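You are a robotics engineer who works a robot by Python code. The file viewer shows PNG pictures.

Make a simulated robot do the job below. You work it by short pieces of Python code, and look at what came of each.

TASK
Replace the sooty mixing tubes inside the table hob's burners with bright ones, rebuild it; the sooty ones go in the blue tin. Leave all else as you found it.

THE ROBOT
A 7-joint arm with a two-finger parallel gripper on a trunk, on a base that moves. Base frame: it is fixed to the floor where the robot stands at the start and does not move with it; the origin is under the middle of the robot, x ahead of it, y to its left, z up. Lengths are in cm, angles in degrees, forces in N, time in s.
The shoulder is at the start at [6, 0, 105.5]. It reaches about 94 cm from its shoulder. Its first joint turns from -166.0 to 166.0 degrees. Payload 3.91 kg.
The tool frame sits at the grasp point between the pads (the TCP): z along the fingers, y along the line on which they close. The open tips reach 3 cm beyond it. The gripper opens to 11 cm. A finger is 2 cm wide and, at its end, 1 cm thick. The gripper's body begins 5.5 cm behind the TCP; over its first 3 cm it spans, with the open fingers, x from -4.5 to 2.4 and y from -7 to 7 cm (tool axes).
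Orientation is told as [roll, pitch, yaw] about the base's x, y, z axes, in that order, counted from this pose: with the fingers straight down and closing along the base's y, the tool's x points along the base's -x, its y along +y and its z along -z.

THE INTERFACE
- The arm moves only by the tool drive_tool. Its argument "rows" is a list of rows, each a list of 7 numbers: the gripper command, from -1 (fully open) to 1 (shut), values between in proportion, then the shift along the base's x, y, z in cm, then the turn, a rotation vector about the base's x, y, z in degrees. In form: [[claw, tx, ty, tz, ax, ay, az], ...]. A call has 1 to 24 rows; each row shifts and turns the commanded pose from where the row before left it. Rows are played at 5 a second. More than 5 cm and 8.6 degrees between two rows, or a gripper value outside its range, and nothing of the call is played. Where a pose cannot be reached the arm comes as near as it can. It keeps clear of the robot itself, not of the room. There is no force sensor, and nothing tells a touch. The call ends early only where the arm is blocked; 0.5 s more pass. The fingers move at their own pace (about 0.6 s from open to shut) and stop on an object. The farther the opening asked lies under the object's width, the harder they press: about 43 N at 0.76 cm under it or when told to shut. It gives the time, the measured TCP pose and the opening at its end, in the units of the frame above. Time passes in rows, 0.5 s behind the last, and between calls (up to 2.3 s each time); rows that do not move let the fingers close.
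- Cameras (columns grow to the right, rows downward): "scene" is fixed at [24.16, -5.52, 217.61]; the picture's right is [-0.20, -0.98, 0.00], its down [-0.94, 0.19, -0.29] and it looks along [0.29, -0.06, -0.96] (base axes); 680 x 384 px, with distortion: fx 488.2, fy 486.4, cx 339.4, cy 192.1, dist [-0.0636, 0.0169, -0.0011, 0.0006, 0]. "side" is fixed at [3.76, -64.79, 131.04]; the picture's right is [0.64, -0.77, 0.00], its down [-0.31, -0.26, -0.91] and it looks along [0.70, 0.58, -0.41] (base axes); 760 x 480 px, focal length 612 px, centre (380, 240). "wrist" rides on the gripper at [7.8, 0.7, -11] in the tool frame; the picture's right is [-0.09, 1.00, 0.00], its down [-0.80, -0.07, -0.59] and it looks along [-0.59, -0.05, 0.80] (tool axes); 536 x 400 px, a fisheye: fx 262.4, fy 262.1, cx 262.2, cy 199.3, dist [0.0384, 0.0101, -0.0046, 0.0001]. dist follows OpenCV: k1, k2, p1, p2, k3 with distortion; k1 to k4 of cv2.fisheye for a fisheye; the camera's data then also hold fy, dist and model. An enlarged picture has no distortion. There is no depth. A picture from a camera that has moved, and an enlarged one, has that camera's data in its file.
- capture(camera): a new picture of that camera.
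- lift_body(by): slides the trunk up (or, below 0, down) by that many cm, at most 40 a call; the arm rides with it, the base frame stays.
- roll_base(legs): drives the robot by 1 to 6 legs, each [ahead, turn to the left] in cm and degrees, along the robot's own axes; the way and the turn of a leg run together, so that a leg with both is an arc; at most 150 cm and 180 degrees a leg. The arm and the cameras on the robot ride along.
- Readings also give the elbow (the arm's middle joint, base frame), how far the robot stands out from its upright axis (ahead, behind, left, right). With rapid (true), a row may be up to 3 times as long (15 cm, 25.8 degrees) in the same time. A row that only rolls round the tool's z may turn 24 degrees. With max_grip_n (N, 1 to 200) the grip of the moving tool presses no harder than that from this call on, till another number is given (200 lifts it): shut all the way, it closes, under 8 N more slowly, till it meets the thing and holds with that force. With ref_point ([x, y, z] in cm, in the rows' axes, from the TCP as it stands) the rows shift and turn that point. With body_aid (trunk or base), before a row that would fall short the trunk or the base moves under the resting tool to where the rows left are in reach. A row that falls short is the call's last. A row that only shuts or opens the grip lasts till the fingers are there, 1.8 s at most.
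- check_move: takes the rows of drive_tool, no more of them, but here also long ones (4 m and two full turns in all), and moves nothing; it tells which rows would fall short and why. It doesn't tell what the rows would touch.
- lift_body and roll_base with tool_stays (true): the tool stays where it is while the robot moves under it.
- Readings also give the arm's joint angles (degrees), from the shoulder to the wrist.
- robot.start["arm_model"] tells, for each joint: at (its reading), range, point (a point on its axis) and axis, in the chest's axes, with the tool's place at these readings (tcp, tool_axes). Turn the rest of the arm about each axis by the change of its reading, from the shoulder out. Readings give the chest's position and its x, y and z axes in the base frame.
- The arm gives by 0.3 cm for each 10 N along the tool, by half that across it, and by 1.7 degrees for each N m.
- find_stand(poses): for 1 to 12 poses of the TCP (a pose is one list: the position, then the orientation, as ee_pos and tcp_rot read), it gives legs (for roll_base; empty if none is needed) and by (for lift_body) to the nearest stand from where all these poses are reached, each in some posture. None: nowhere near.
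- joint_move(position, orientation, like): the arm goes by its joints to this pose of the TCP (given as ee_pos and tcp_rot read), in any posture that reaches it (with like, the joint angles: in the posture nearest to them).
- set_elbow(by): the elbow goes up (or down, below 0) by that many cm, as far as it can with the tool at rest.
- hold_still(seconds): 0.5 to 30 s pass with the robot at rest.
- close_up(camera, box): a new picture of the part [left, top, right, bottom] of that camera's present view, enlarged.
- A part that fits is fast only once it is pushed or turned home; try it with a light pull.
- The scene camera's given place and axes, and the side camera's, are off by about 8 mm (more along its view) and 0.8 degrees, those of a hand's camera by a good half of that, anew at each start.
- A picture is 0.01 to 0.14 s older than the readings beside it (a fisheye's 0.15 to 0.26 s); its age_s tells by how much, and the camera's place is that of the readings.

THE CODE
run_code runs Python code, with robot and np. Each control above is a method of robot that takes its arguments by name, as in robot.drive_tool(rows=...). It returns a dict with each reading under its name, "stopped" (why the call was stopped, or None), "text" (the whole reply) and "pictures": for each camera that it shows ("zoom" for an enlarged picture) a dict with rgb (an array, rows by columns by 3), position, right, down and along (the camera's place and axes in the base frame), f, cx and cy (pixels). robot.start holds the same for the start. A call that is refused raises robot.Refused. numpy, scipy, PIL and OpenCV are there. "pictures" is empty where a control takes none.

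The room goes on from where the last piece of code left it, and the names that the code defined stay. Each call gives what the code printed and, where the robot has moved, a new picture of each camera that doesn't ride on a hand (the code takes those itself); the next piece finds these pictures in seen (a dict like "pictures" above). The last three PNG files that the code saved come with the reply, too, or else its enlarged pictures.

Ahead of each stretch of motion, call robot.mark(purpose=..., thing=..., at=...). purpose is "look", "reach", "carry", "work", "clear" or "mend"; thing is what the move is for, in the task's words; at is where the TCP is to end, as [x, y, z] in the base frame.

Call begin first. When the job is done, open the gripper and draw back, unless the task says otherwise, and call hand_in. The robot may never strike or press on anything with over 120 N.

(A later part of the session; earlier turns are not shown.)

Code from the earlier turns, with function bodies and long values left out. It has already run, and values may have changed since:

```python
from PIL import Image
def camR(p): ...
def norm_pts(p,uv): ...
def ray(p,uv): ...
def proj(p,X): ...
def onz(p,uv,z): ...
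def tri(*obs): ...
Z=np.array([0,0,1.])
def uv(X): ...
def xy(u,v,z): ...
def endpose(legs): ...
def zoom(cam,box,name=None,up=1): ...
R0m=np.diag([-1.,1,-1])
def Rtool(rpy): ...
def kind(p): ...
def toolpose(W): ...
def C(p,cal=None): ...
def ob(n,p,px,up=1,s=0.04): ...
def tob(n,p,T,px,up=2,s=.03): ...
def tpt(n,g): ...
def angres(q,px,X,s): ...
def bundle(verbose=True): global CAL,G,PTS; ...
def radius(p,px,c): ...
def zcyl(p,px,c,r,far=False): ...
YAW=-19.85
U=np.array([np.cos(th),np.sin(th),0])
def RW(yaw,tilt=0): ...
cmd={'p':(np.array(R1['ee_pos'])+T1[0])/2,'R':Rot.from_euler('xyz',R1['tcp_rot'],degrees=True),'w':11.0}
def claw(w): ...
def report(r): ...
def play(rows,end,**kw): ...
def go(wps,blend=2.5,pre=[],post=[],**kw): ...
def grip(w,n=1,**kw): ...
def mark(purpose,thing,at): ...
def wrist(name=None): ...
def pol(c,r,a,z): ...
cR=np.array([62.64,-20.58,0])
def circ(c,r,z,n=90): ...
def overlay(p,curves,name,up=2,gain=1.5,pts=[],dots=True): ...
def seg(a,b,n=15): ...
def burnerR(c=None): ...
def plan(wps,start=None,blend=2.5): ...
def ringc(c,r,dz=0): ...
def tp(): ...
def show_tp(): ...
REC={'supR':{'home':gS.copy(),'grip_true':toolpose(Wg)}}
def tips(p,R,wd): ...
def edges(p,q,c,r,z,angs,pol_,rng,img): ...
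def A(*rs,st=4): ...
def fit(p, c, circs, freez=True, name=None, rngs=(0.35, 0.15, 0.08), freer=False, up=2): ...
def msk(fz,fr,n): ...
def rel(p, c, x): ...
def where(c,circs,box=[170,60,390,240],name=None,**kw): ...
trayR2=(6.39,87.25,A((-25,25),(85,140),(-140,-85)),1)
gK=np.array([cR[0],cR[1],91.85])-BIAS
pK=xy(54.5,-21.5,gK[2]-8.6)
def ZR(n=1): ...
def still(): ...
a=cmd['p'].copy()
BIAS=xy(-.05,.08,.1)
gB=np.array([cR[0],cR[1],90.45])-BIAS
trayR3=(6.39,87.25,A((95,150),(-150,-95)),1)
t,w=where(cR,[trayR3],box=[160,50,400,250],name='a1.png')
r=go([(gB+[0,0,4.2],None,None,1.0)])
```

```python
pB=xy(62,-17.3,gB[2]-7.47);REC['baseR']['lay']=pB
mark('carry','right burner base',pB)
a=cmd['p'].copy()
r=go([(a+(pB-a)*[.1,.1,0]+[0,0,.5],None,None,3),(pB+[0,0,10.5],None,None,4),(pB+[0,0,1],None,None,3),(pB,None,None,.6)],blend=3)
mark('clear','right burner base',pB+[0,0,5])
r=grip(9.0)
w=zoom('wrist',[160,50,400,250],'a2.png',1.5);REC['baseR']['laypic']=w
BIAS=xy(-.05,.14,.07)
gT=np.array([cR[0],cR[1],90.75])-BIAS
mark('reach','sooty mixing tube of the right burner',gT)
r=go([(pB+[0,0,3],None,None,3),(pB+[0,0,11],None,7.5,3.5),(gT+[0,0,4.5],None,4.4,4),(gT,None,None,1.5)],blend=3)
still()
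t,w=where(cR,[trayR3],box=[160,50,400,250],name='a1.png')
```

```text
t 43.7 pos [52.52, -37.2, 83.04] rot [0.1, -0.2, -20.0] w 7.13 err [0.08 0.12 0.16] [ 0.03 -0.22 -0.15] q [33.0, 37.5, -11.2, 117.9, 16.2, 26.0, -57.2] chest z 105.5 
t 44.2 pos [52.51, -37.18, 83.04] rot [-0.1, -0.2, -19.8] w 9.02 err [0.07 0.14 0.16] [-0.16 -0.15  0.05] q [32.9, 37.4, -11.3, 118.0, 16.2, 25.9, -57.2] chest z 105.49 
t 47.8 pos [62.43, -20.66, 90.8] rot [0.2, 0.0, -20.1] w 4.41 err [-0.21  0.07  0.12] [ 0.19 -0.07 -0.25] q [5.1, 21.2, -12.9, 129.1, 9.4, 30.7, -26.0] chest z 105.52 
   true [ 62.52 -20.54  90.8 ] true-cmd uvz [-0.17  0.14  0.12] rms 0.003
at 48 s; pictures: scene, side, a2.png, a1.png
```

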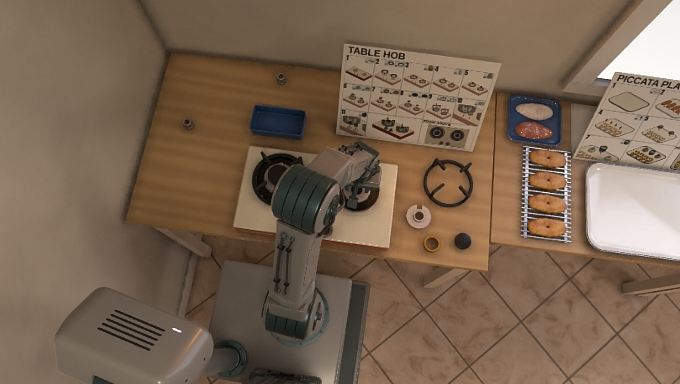

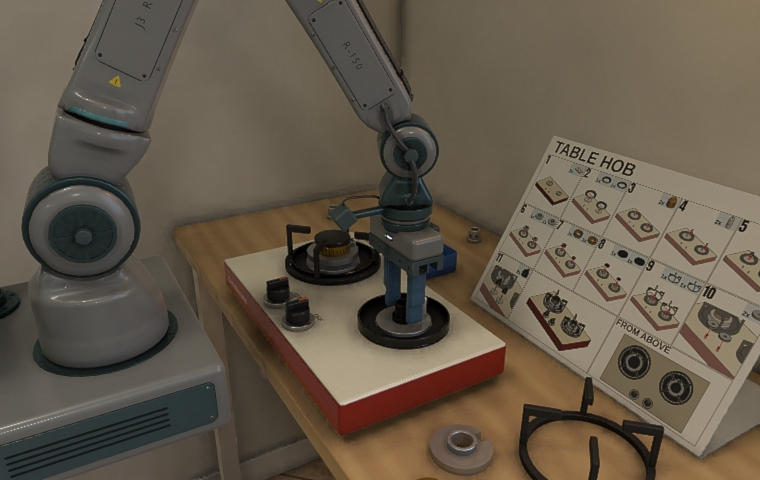

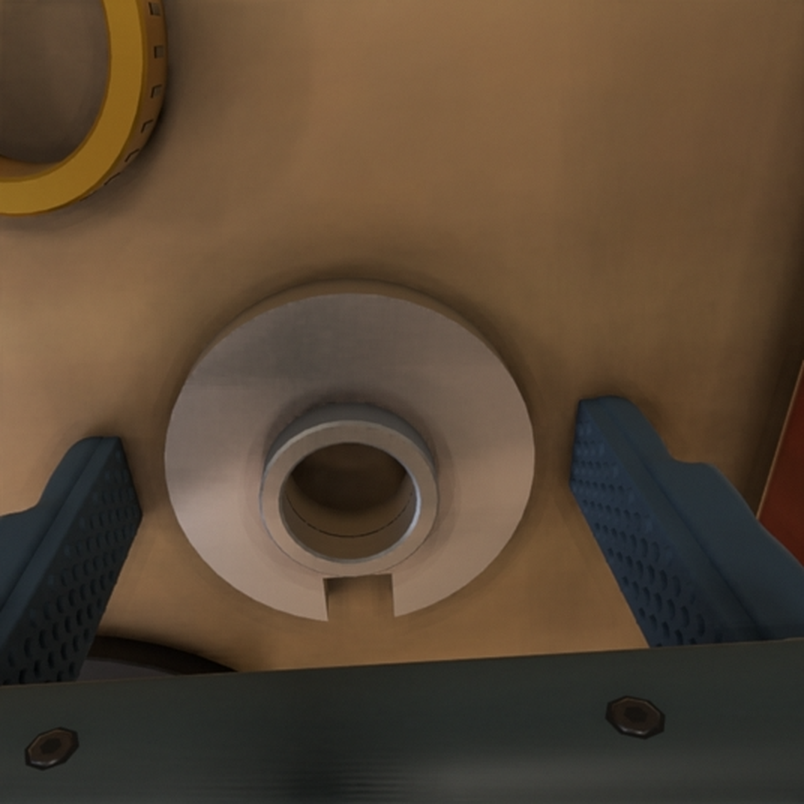

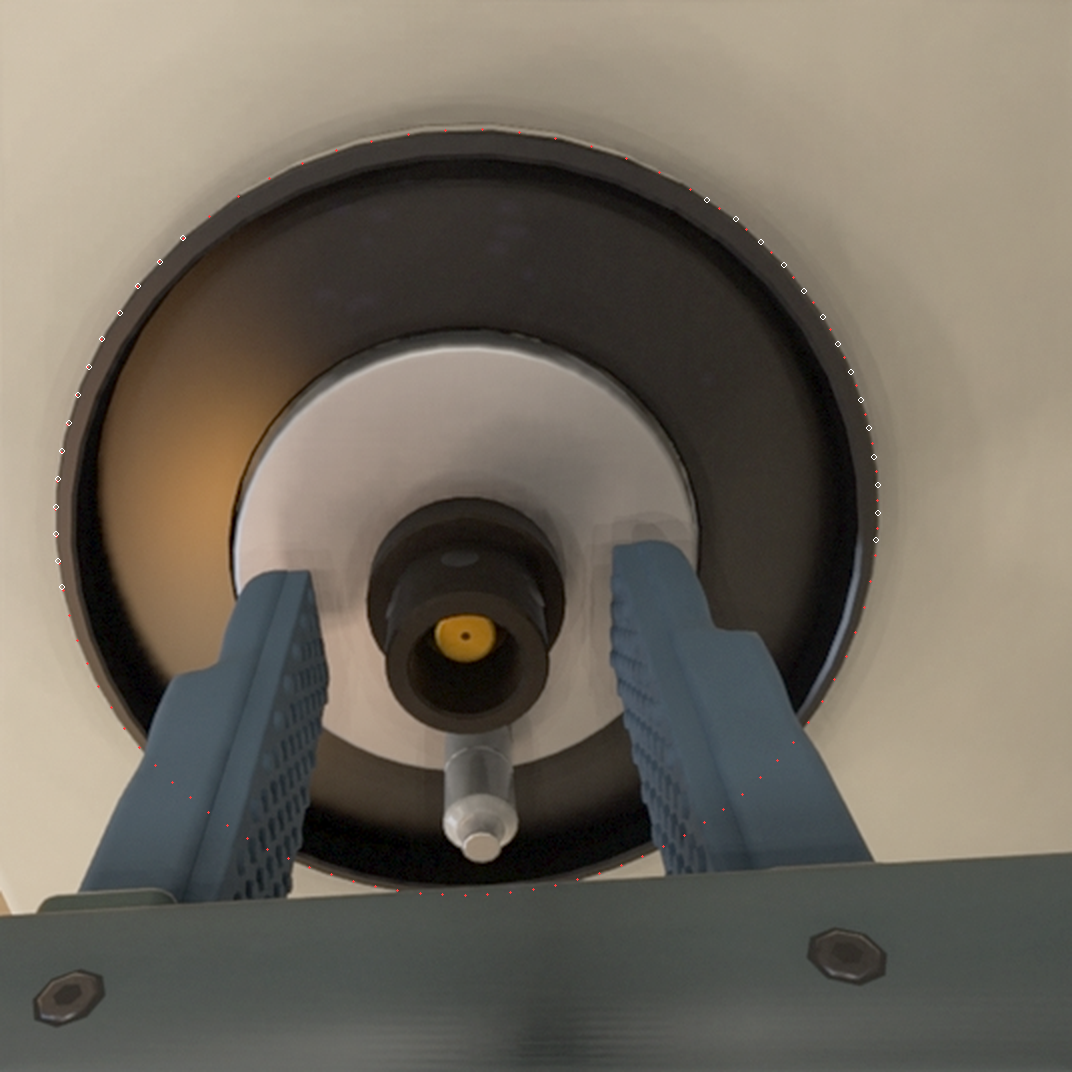

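```python
wtR=w;dtR=zoom('side',[350,255,460,340])
r=grip(0,max_grip_n=20)
t,w=where(cR,[trayR3],box=[160,50,400,250])
REC['tubeR']={'home':gT.copy(),'true':t,'pic':w,'w':r['grip_width']}
pT=xy(85.5,24.5,gT[2]-6.4)
mark('carry','sooty mixing tube to the blue tin',pT)
r=go([(gT+[0,0,4.2],None,None,1.2)])
w2=zoom('wrist',[160,50,400,250],'a2.png',1.5);d=zoom('side',[365,275,445,340],'a3.png',1.5)
dtin=zoom('side',[370,215,470,290],'a1.png',1.5)
```

```text
t 49.9 pos [62.46, -20.66, 90.77] rot [0.2, 0.1, -20.1] w 2.27 err [-0.18  0.07  0.09] [ 0.22  0.03 -0.25] q [5.1, 21.2, -12.9, 129.0, 9.4, 30.7, -25.9] chest z 105.52 
   true [ 62.55 -20.54  90.77] true-cmd uvz [-0.15  0.15  0.09] rms 0.004
t 51.2 pos [62.68, -20.71, 95.11] rot [0.3, 0.1, -20.1] w 2.27 err [0.04 0.02 0.23] [ 0.32 -0.01 -0.25] q [3.5, 16.0, -14.4, 127.1, 6.7, 37.7, -23.3] chest z 105.52
at 51 s; pictures: scene, side, a2.png, a3.png, a1.png
```

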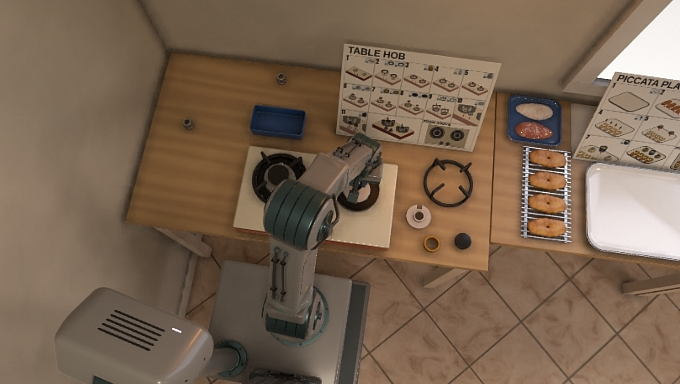

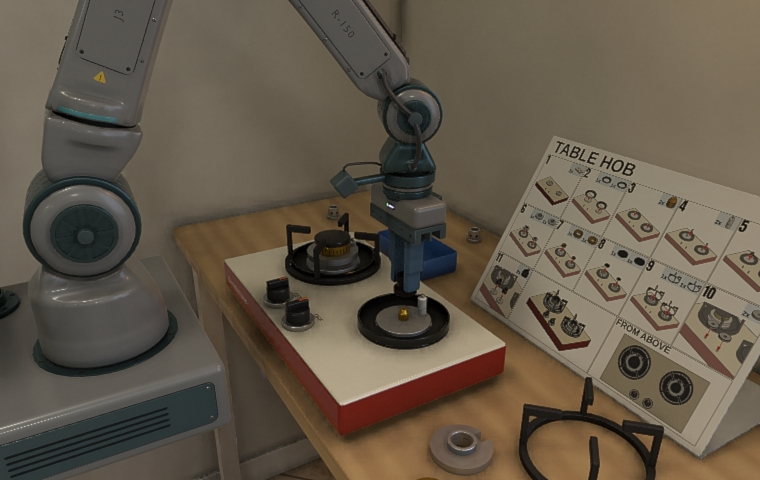

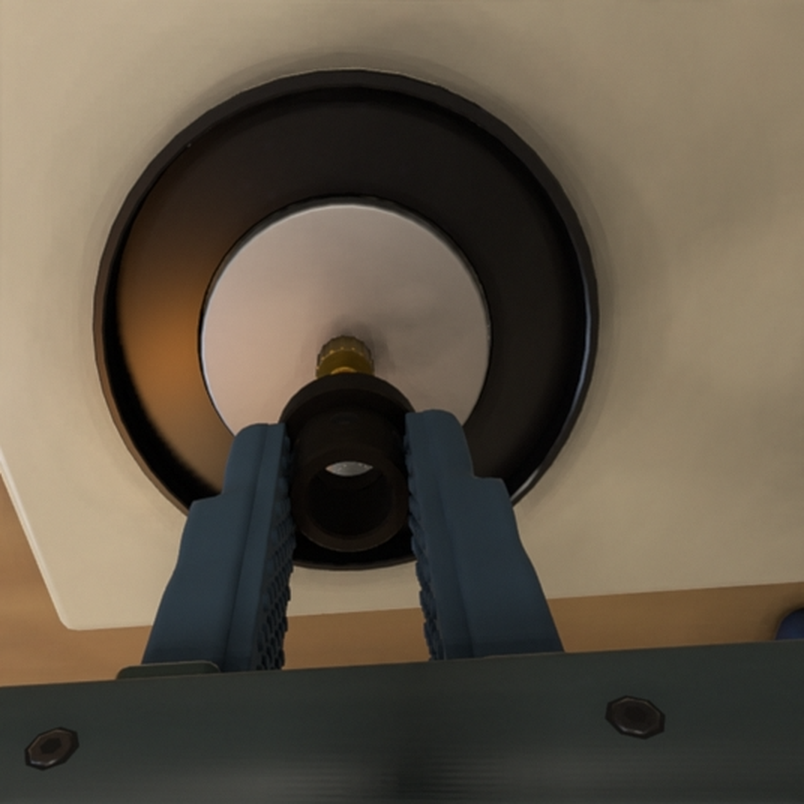

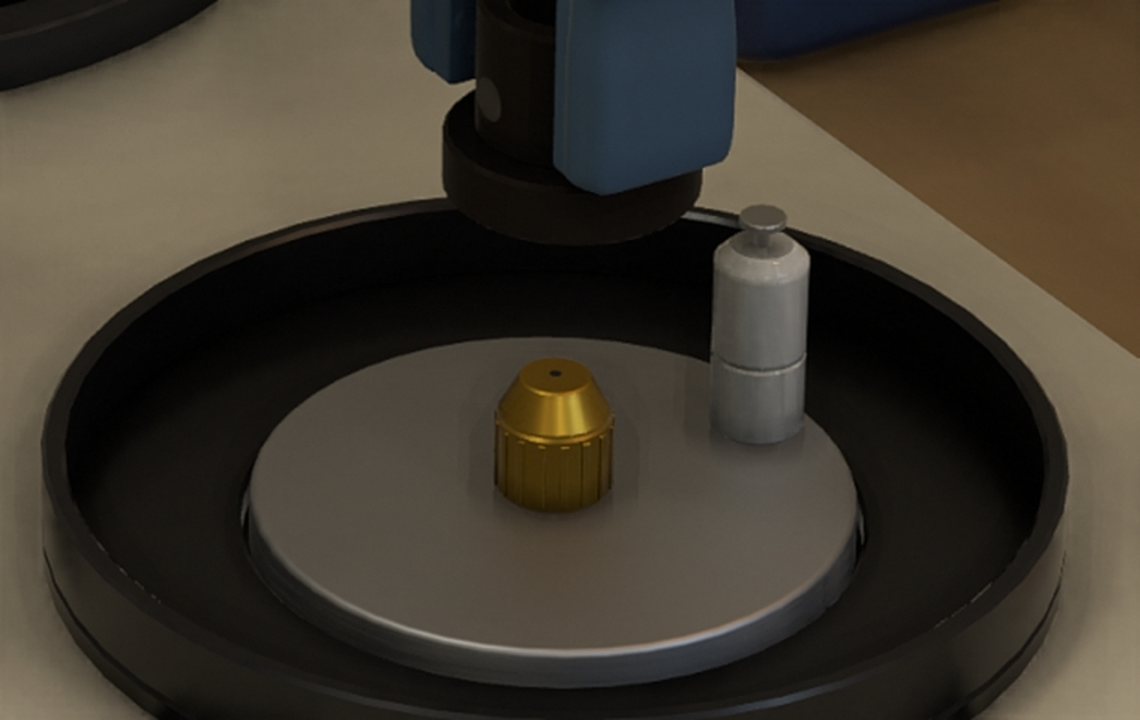

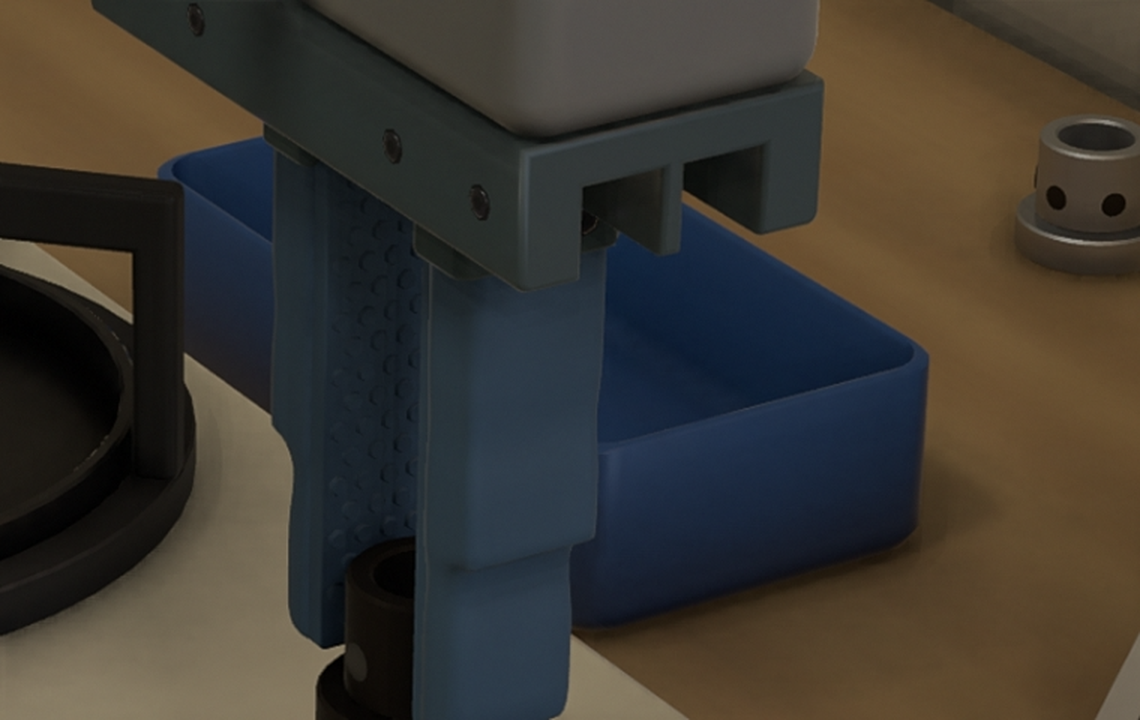

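```python
djetR=d
print('jet',zcyl(d,(555/1.5,373/1.5),cR,0.0),radius(d,(496/1.5,440/1.5),cR),radius(d,(614/1.5,440/1.5),cR),zcyl(d,(555/1.5,512/1.5),cR,.72))
pT=xy(85.5,25.3,gT[2]-6.4)
mark('carry','sooty mixing tube to the blue tin',pT)
a=cmd['p'].copy()
r=go([(a+(pT-a)*[.15,.15,0]+[0,0,4],None,None,3.5),(pT+[0,0,13],None,None,4),(pT+[0,0,1],None,None,3),(pT,None,None,.6)],blend=4)
mark('clear','sooty mixing tube',pT+[0,0,6])
r=grip(3.8)
w=zoom('wrist',[160,50,400,250],'a2.png',1.5)
TILT=15;RT=RW(YAW,TILT);fz=RT.as_matrix()@R0m@Z;print(uv(fz))
tB=PTS['tubeB'].copy()
gN=np.array([tB[0],tB[1],81.2])+.15*U-3*fz-BIAS
pre=gN+[0,0,3.5]-1.0*U
mark('reach','bright mixing tube by the wall',gN)
rows,end=plan([(pT+[0,0,8],None,None,3),(pre+[0,0,3.5]-2*U,RT,4.4,3.5),(pre,None,None,2)],blend=3)
print(robot.check_move(rows=rows)['text'])
```

```text
jet 88.15747595687401 0.7315051826934543 0.737363132627015 86.59468433949186
t 54.6 pos [88.86, -5.04, 84.52] rot [0.3, 0.0, -20.1] w 2.27 err [-0.15  0.2   0.24] [ 0.28 -0.1  -0.25] q [-18.2, 47.9, -7.1, 89.9, 8.1, 42.7, 6.9] chest z 105.52 
t 55.2 pos [88.87, -5.02, 84.52] rot [0.3, 0.0, -20.1] w 3.76 err [-0.14  0.22  0.24] [ 0.28 -0.1  -0.25] q [-18.3, 47.9, -7.1, 89.9, 8.1, 42.7, 6.9] chest z 105.52 
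[ 0.259 -0.    -0.966]
every row is in reach
at 55 s; pictures: scene, side, a2.png
```

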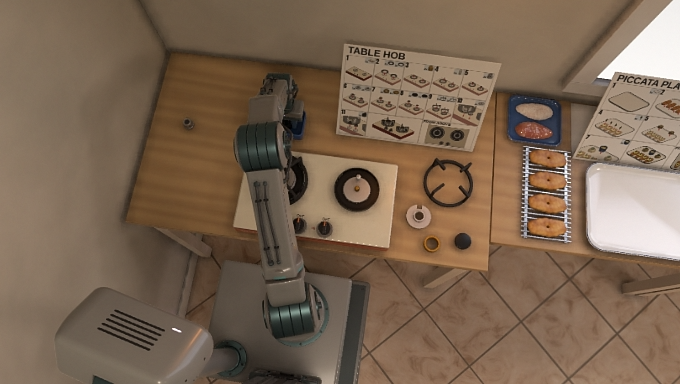

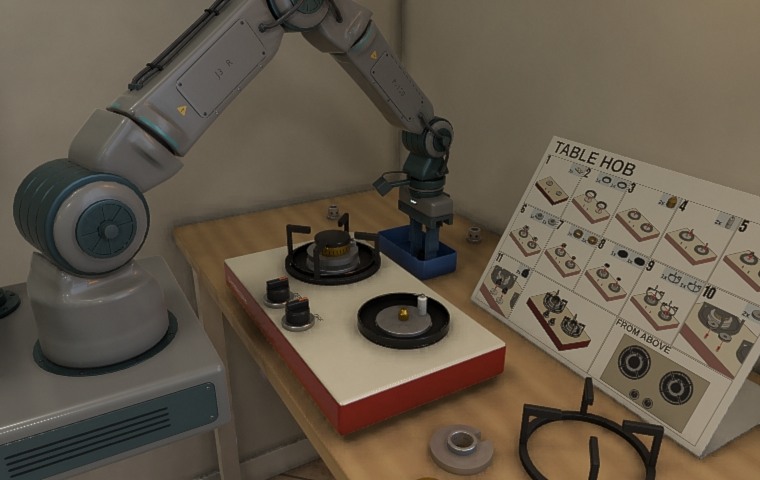

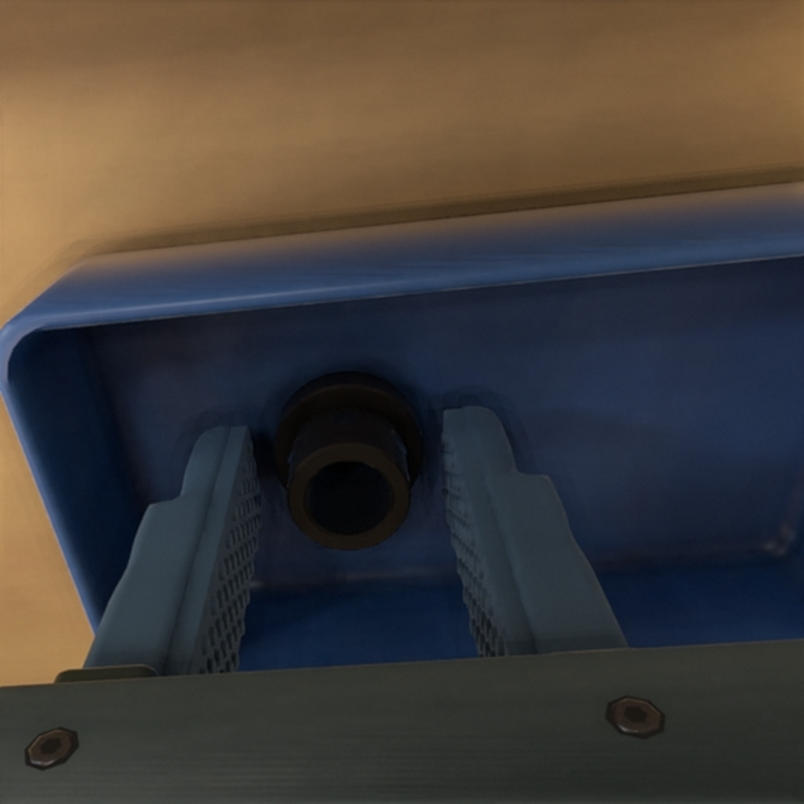

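```python
r=play(rows,end)
still()
w=zoom('wrist',[215,110,325,220]);d=zoom('side',[435,170,525,255])
def tubec(c,z0): return [circ(c,1.2,z0+2.5,40),circ(c,.82,z0+2.5,40),circ(c,1.6,z0+.8,40),circ(c,1.6,z0,40)]
overlay(w,tubec(tB,79.85),'a1.png');overlay(d,tubec(tB,79.85),'a2.png',up=1.5,pts=tips(*tp()[:2],r['grip_width']))
```

```text
t 57.8 pos [103.78, -5.45, 87.56] rot [0.3, -15.0, -20.1] w 4.37 err [0.01 0.11 0.03] [ 0.27 -0.1  -0.17] q [-20.1, 59.4, -9.2, 61.0, 5.6, 45.4, 12.4] chest z 105.52
at 58 s; pictures: scene, side, a1.png, a2.png
```

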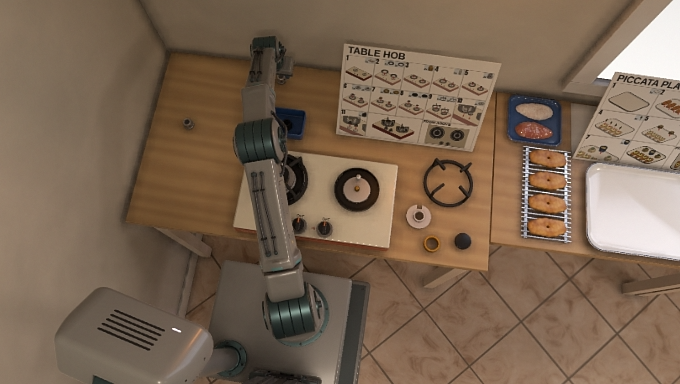

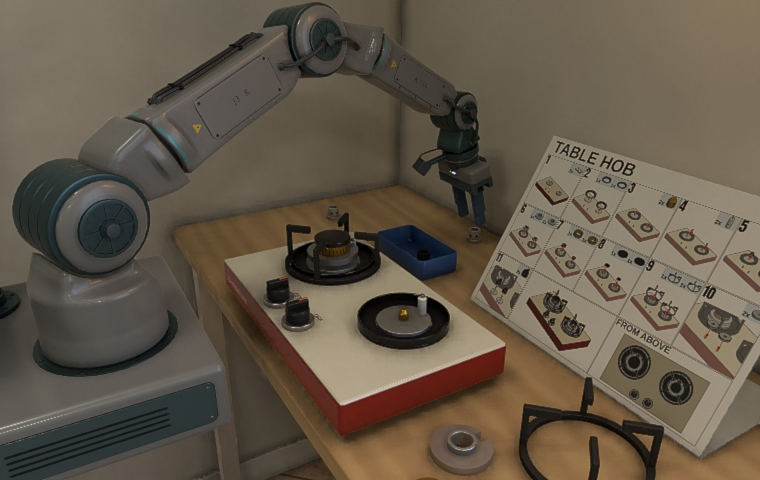

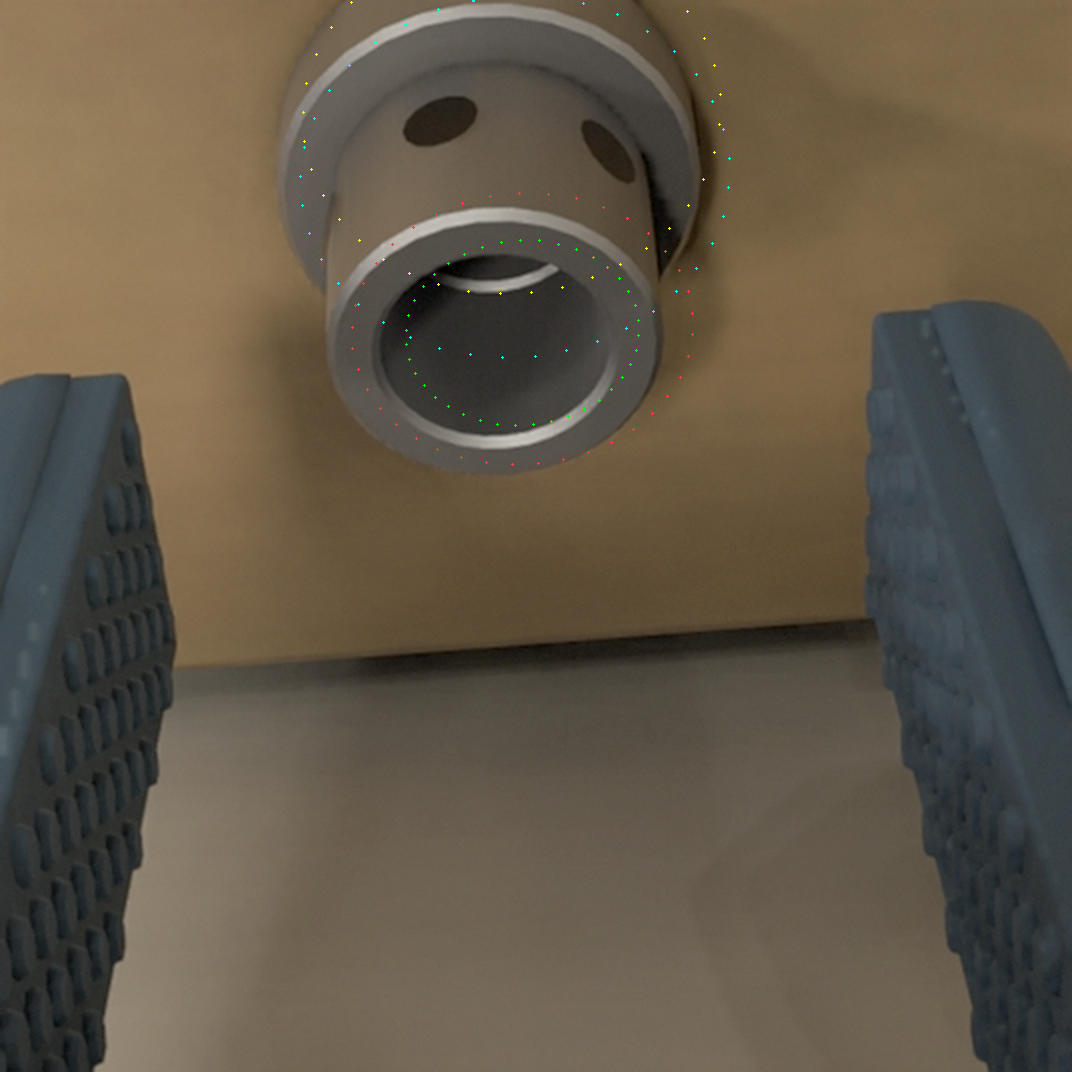

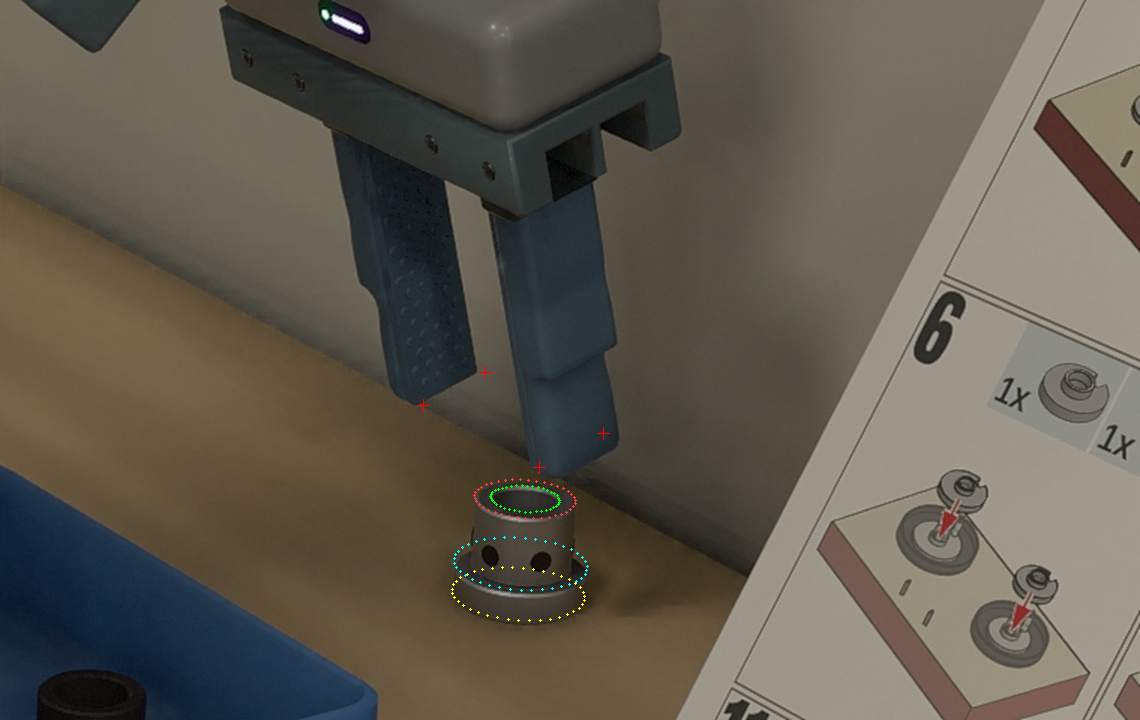

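```python
def tubem(z0): return [(1.2,z0+2.43,A((-80,80)),0),(1.6,z0+.73,A((55,100),(-100,-55)),0),(1.6,z0+.03,A((115,245)),0)]
x,rms=fit(wtR,cR,tubem(86.6),rngs=(.2,.1,.06));print('old',x,rms,rel(wtR,cR,x))
x,rms=fit(wtR,cR,tubem(86.6),rngs=(.2,.1,.06),freez=False,freer=True);print('old',x,rms,rel(wtR,cR,x))
w=zoom('wrist',[205,85,335,215])
c0=onz(C(w),proj(C(w),tB)[0],82.3)+xy(.1,-.2,0)
x,rms=fit(w,c0,tubem(79.85),rngs=(.15,.08,.05),name='a1.png');print('new',x,rms,uv(c0+x[:3]-toolpose(w)[0]))
x,rms=fit(w,c0,tubem(79.85),rngs=(.15,.08,.05),freez=False,freer=True);print('new',x,rms,uv(c0+x[:3]-toolpose(w)[0]))
print(uv(toolpose(w)[0]),uv(cmd['p']),uv(r['ee_pos']),uv(gN))
```

```text
old [ 0.031 -0.077  0.025  0.     0.     0.   ] 0.006160262892169782 [ 62.504 -20.552  90.714]
old [ 0.043 -0.081  0.     0.007 -0.027  0.004] 0.0036645821543319817 [ 62.492 -20.548  90.739]
new [-0.154  0.061  0.221  0.     0.     0.   ] 0.010956582886046999 [ 1.381 -0.078 -4.975]
new [ 0.027 -0.01   0.     0.012 -0.031  0.062] 0.007627672499873634 [ 1.576 -0.083 -5.196]
[99.623 30.026 87.496] [99.499 30.003 87.528] [99.464 30.113 87.56 ] [100.499  30.003  84.028]
at 58 s; pictures: a1.png
```

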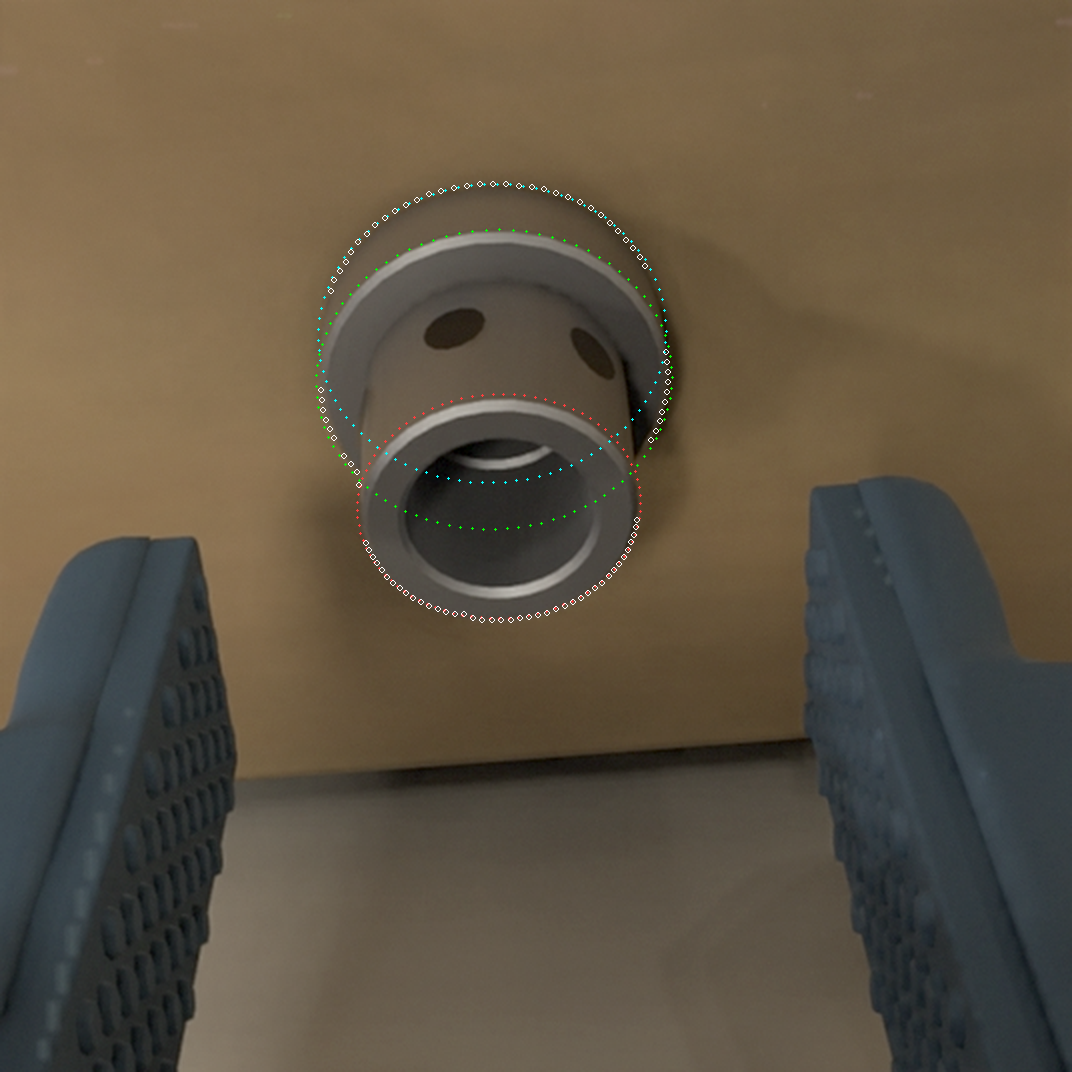

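```python
gN=gN+xy(-.05,-.08,0)
mark('reach','bright mixing tube by the wall',gN)
r=go([(gN,None,None,1.5)])
r=grip(0,max_grip_n=25)
wN=zoom('wrist',[205,105,335,235]);dN=zoom('side',[450,200,500,250])
tpN=toolpose(wN)[0]
c0=tpN+xy(.63,0,0)
tm=[(1.2,tpN[2]-4.25+2.43,A((-70,70),(110,250)),0)]
x,rms=fit(wN,c0,tm,rngs=(.2,.1,.05),freez=False,name='a1.png');print(x,rms,uv(c0+x[:3]-tpN))
inN=(c0+x[:3]-tpN)*[1,1,0]
hN=np.array([cR[0],cR[1],gN[2]+6.75])-inN-xy(-.1,.14,0)
mark('carry','bright mixing tube to the right burner',hN)
r=go([(gN+[0,0,5]-U,None,None,2.5),(xy(88,22,98),None,None,4),(hN+[0,0,8],None,None,4),(hN+[0,0,2.3],None,None,2)],blend=4)
still()
t,w=where(cR,[trayR3],box=[160,30,400,240],name='a2.png')
d=zoom('side',[365,275,445,340])
overlay(d,tubec(cR,86.6+2.3),'a3.png',up=1.5)
```

```text
t 59.5 pos [104.59, -5.82, 83.97] rot [0.3, -15.0, -20.1] w 4.37 err [-0.05  0.14 -0.06] [ 0.27 -0.1  -0.17] q [-19.4, 64.1, -8.9, 57.4, 5.8, 44.3, 12.4] chest z 105.52 
t 60.8 pos [104.67, -5.91, 84.13] rot [0.1, -15.1, -19.8] w 2.3 err [0.03 0.05 0.1 ] [ 0.06 -0.13  0.08] q [-19.4, 64.1, -8.8, 57.3, 5.7, 44.3, 12.1] chest z 105.52 
[ 0.049 -0.015  0.     0.   ] 0.007119865087404855 [0.681 0.002 0.   ]
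t 65.0 pos [62.14, -20.56, 93.26] rot [0.1, -14.9, -19.7] w 2.3 err [ 0.1  -0.04  0.18] [0.12 0.06 0.18] q [14.0, 12.6, -5.8, 138.1, 23.5, 16.7, -42.3] chest z 105.52 
   true [ 62.14 -20.34  93.29] true-cmd uvz [0.03 0.2  0.22] rms 0.004
at 66 s; pictures: scene, side, a1.png, a2.png, a3.png
```

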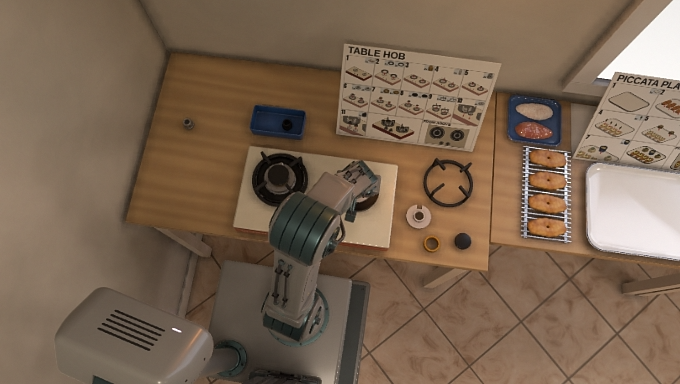

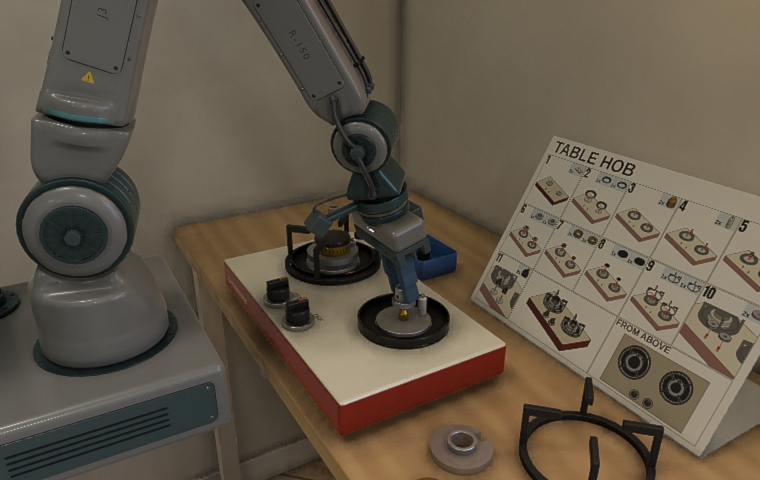

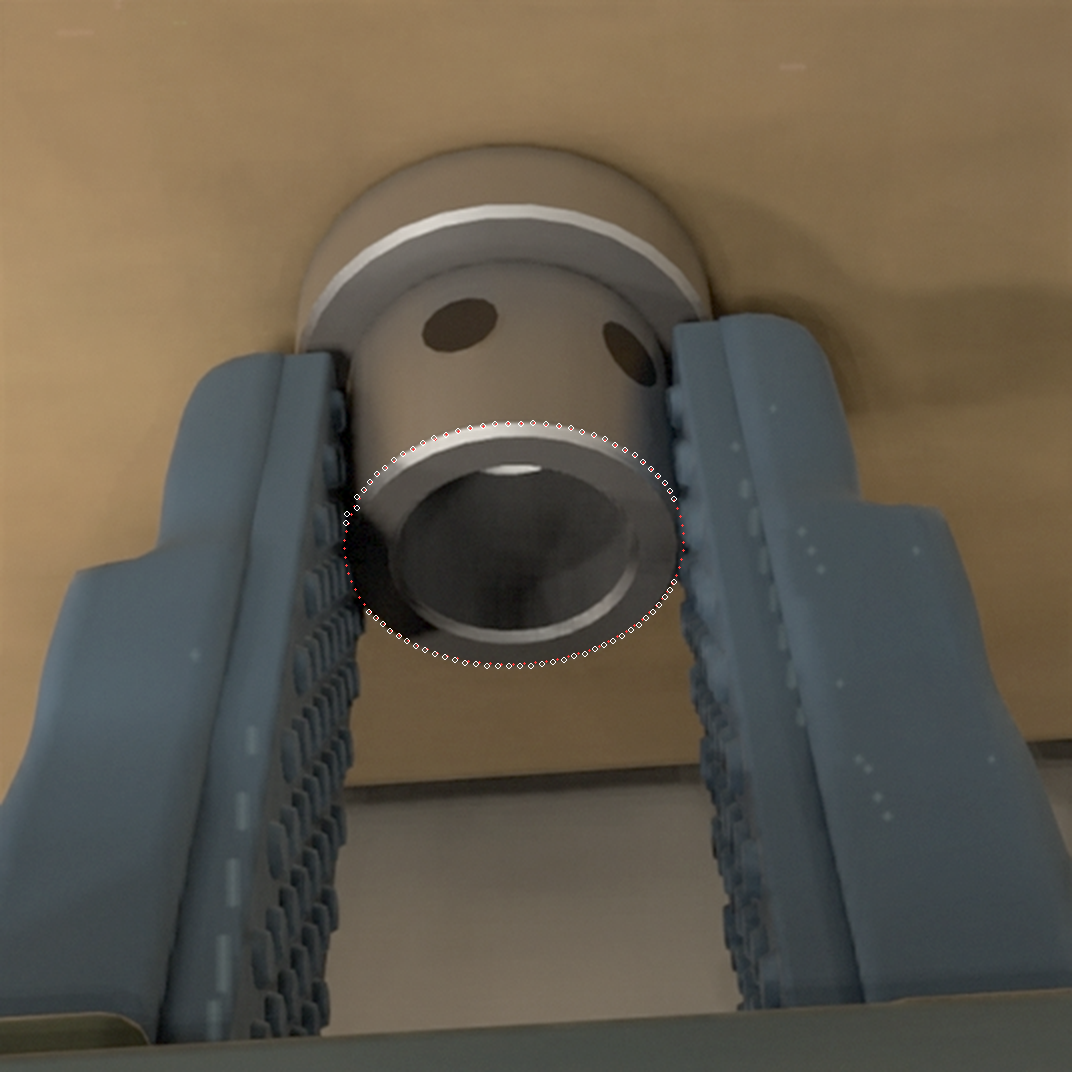

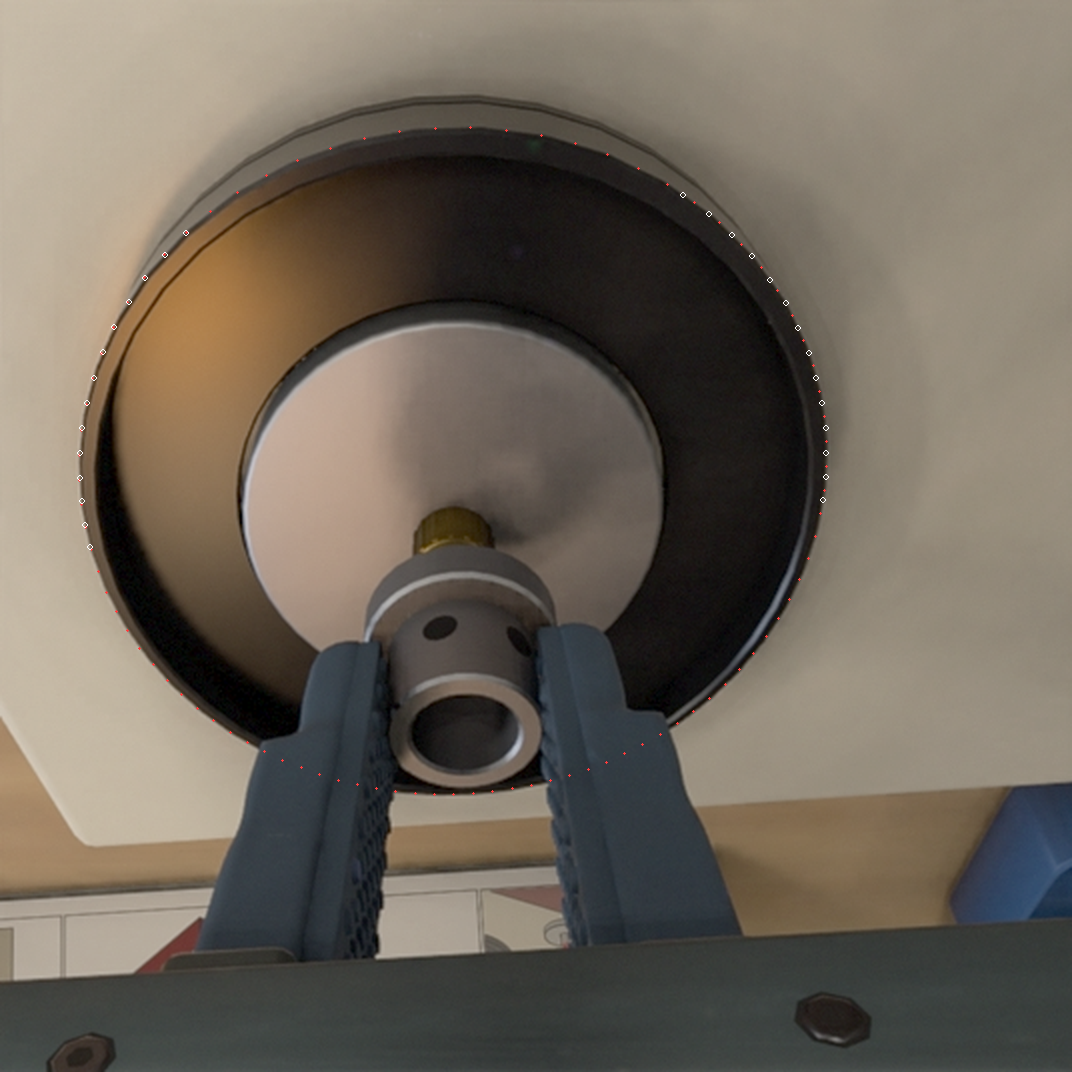

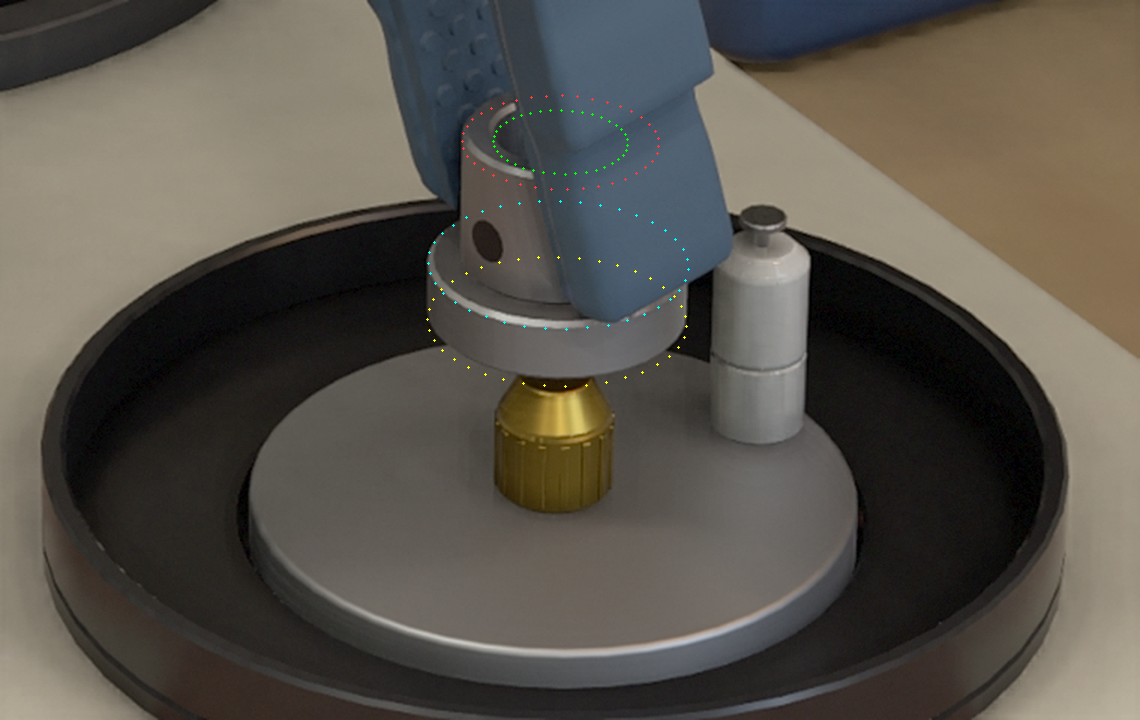

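```python
a=cmd['p'].copy();b=a+xy(-.03,-.05,0)
r=go([(b+[0,0,-.6],None,None,.7),(b+[0,0,-2.2],None,None,.6),(b+[0,0,-2.7],None,None,.25)])
d=zoom('side',[365,275,445,340])
overlay(d,tubec(cR,86.6),'a3.png',up=1.5)
t,w=where(cR,[trayR3],box=[160,30,400,240],name='a2.png')
```

```text
t 67.0 pos [61.87, -20.38, 91.02] rot [0.1, -15.2, -19.6] w 2.3 err [-0.13  0.17  0.64] [ 0.02 -0.22  0.28] q [18.7, 16.2, -0.9, 139.2, 28.5, 11.8, -47.7] chest z 105.55 
   true [ 62.01 -20.3   90.87] true-cmd uvz [-0.08  0.24  0.5 ] rms 0.005
at 67 s; pictures: scene, side, a3.png, a2.png
```

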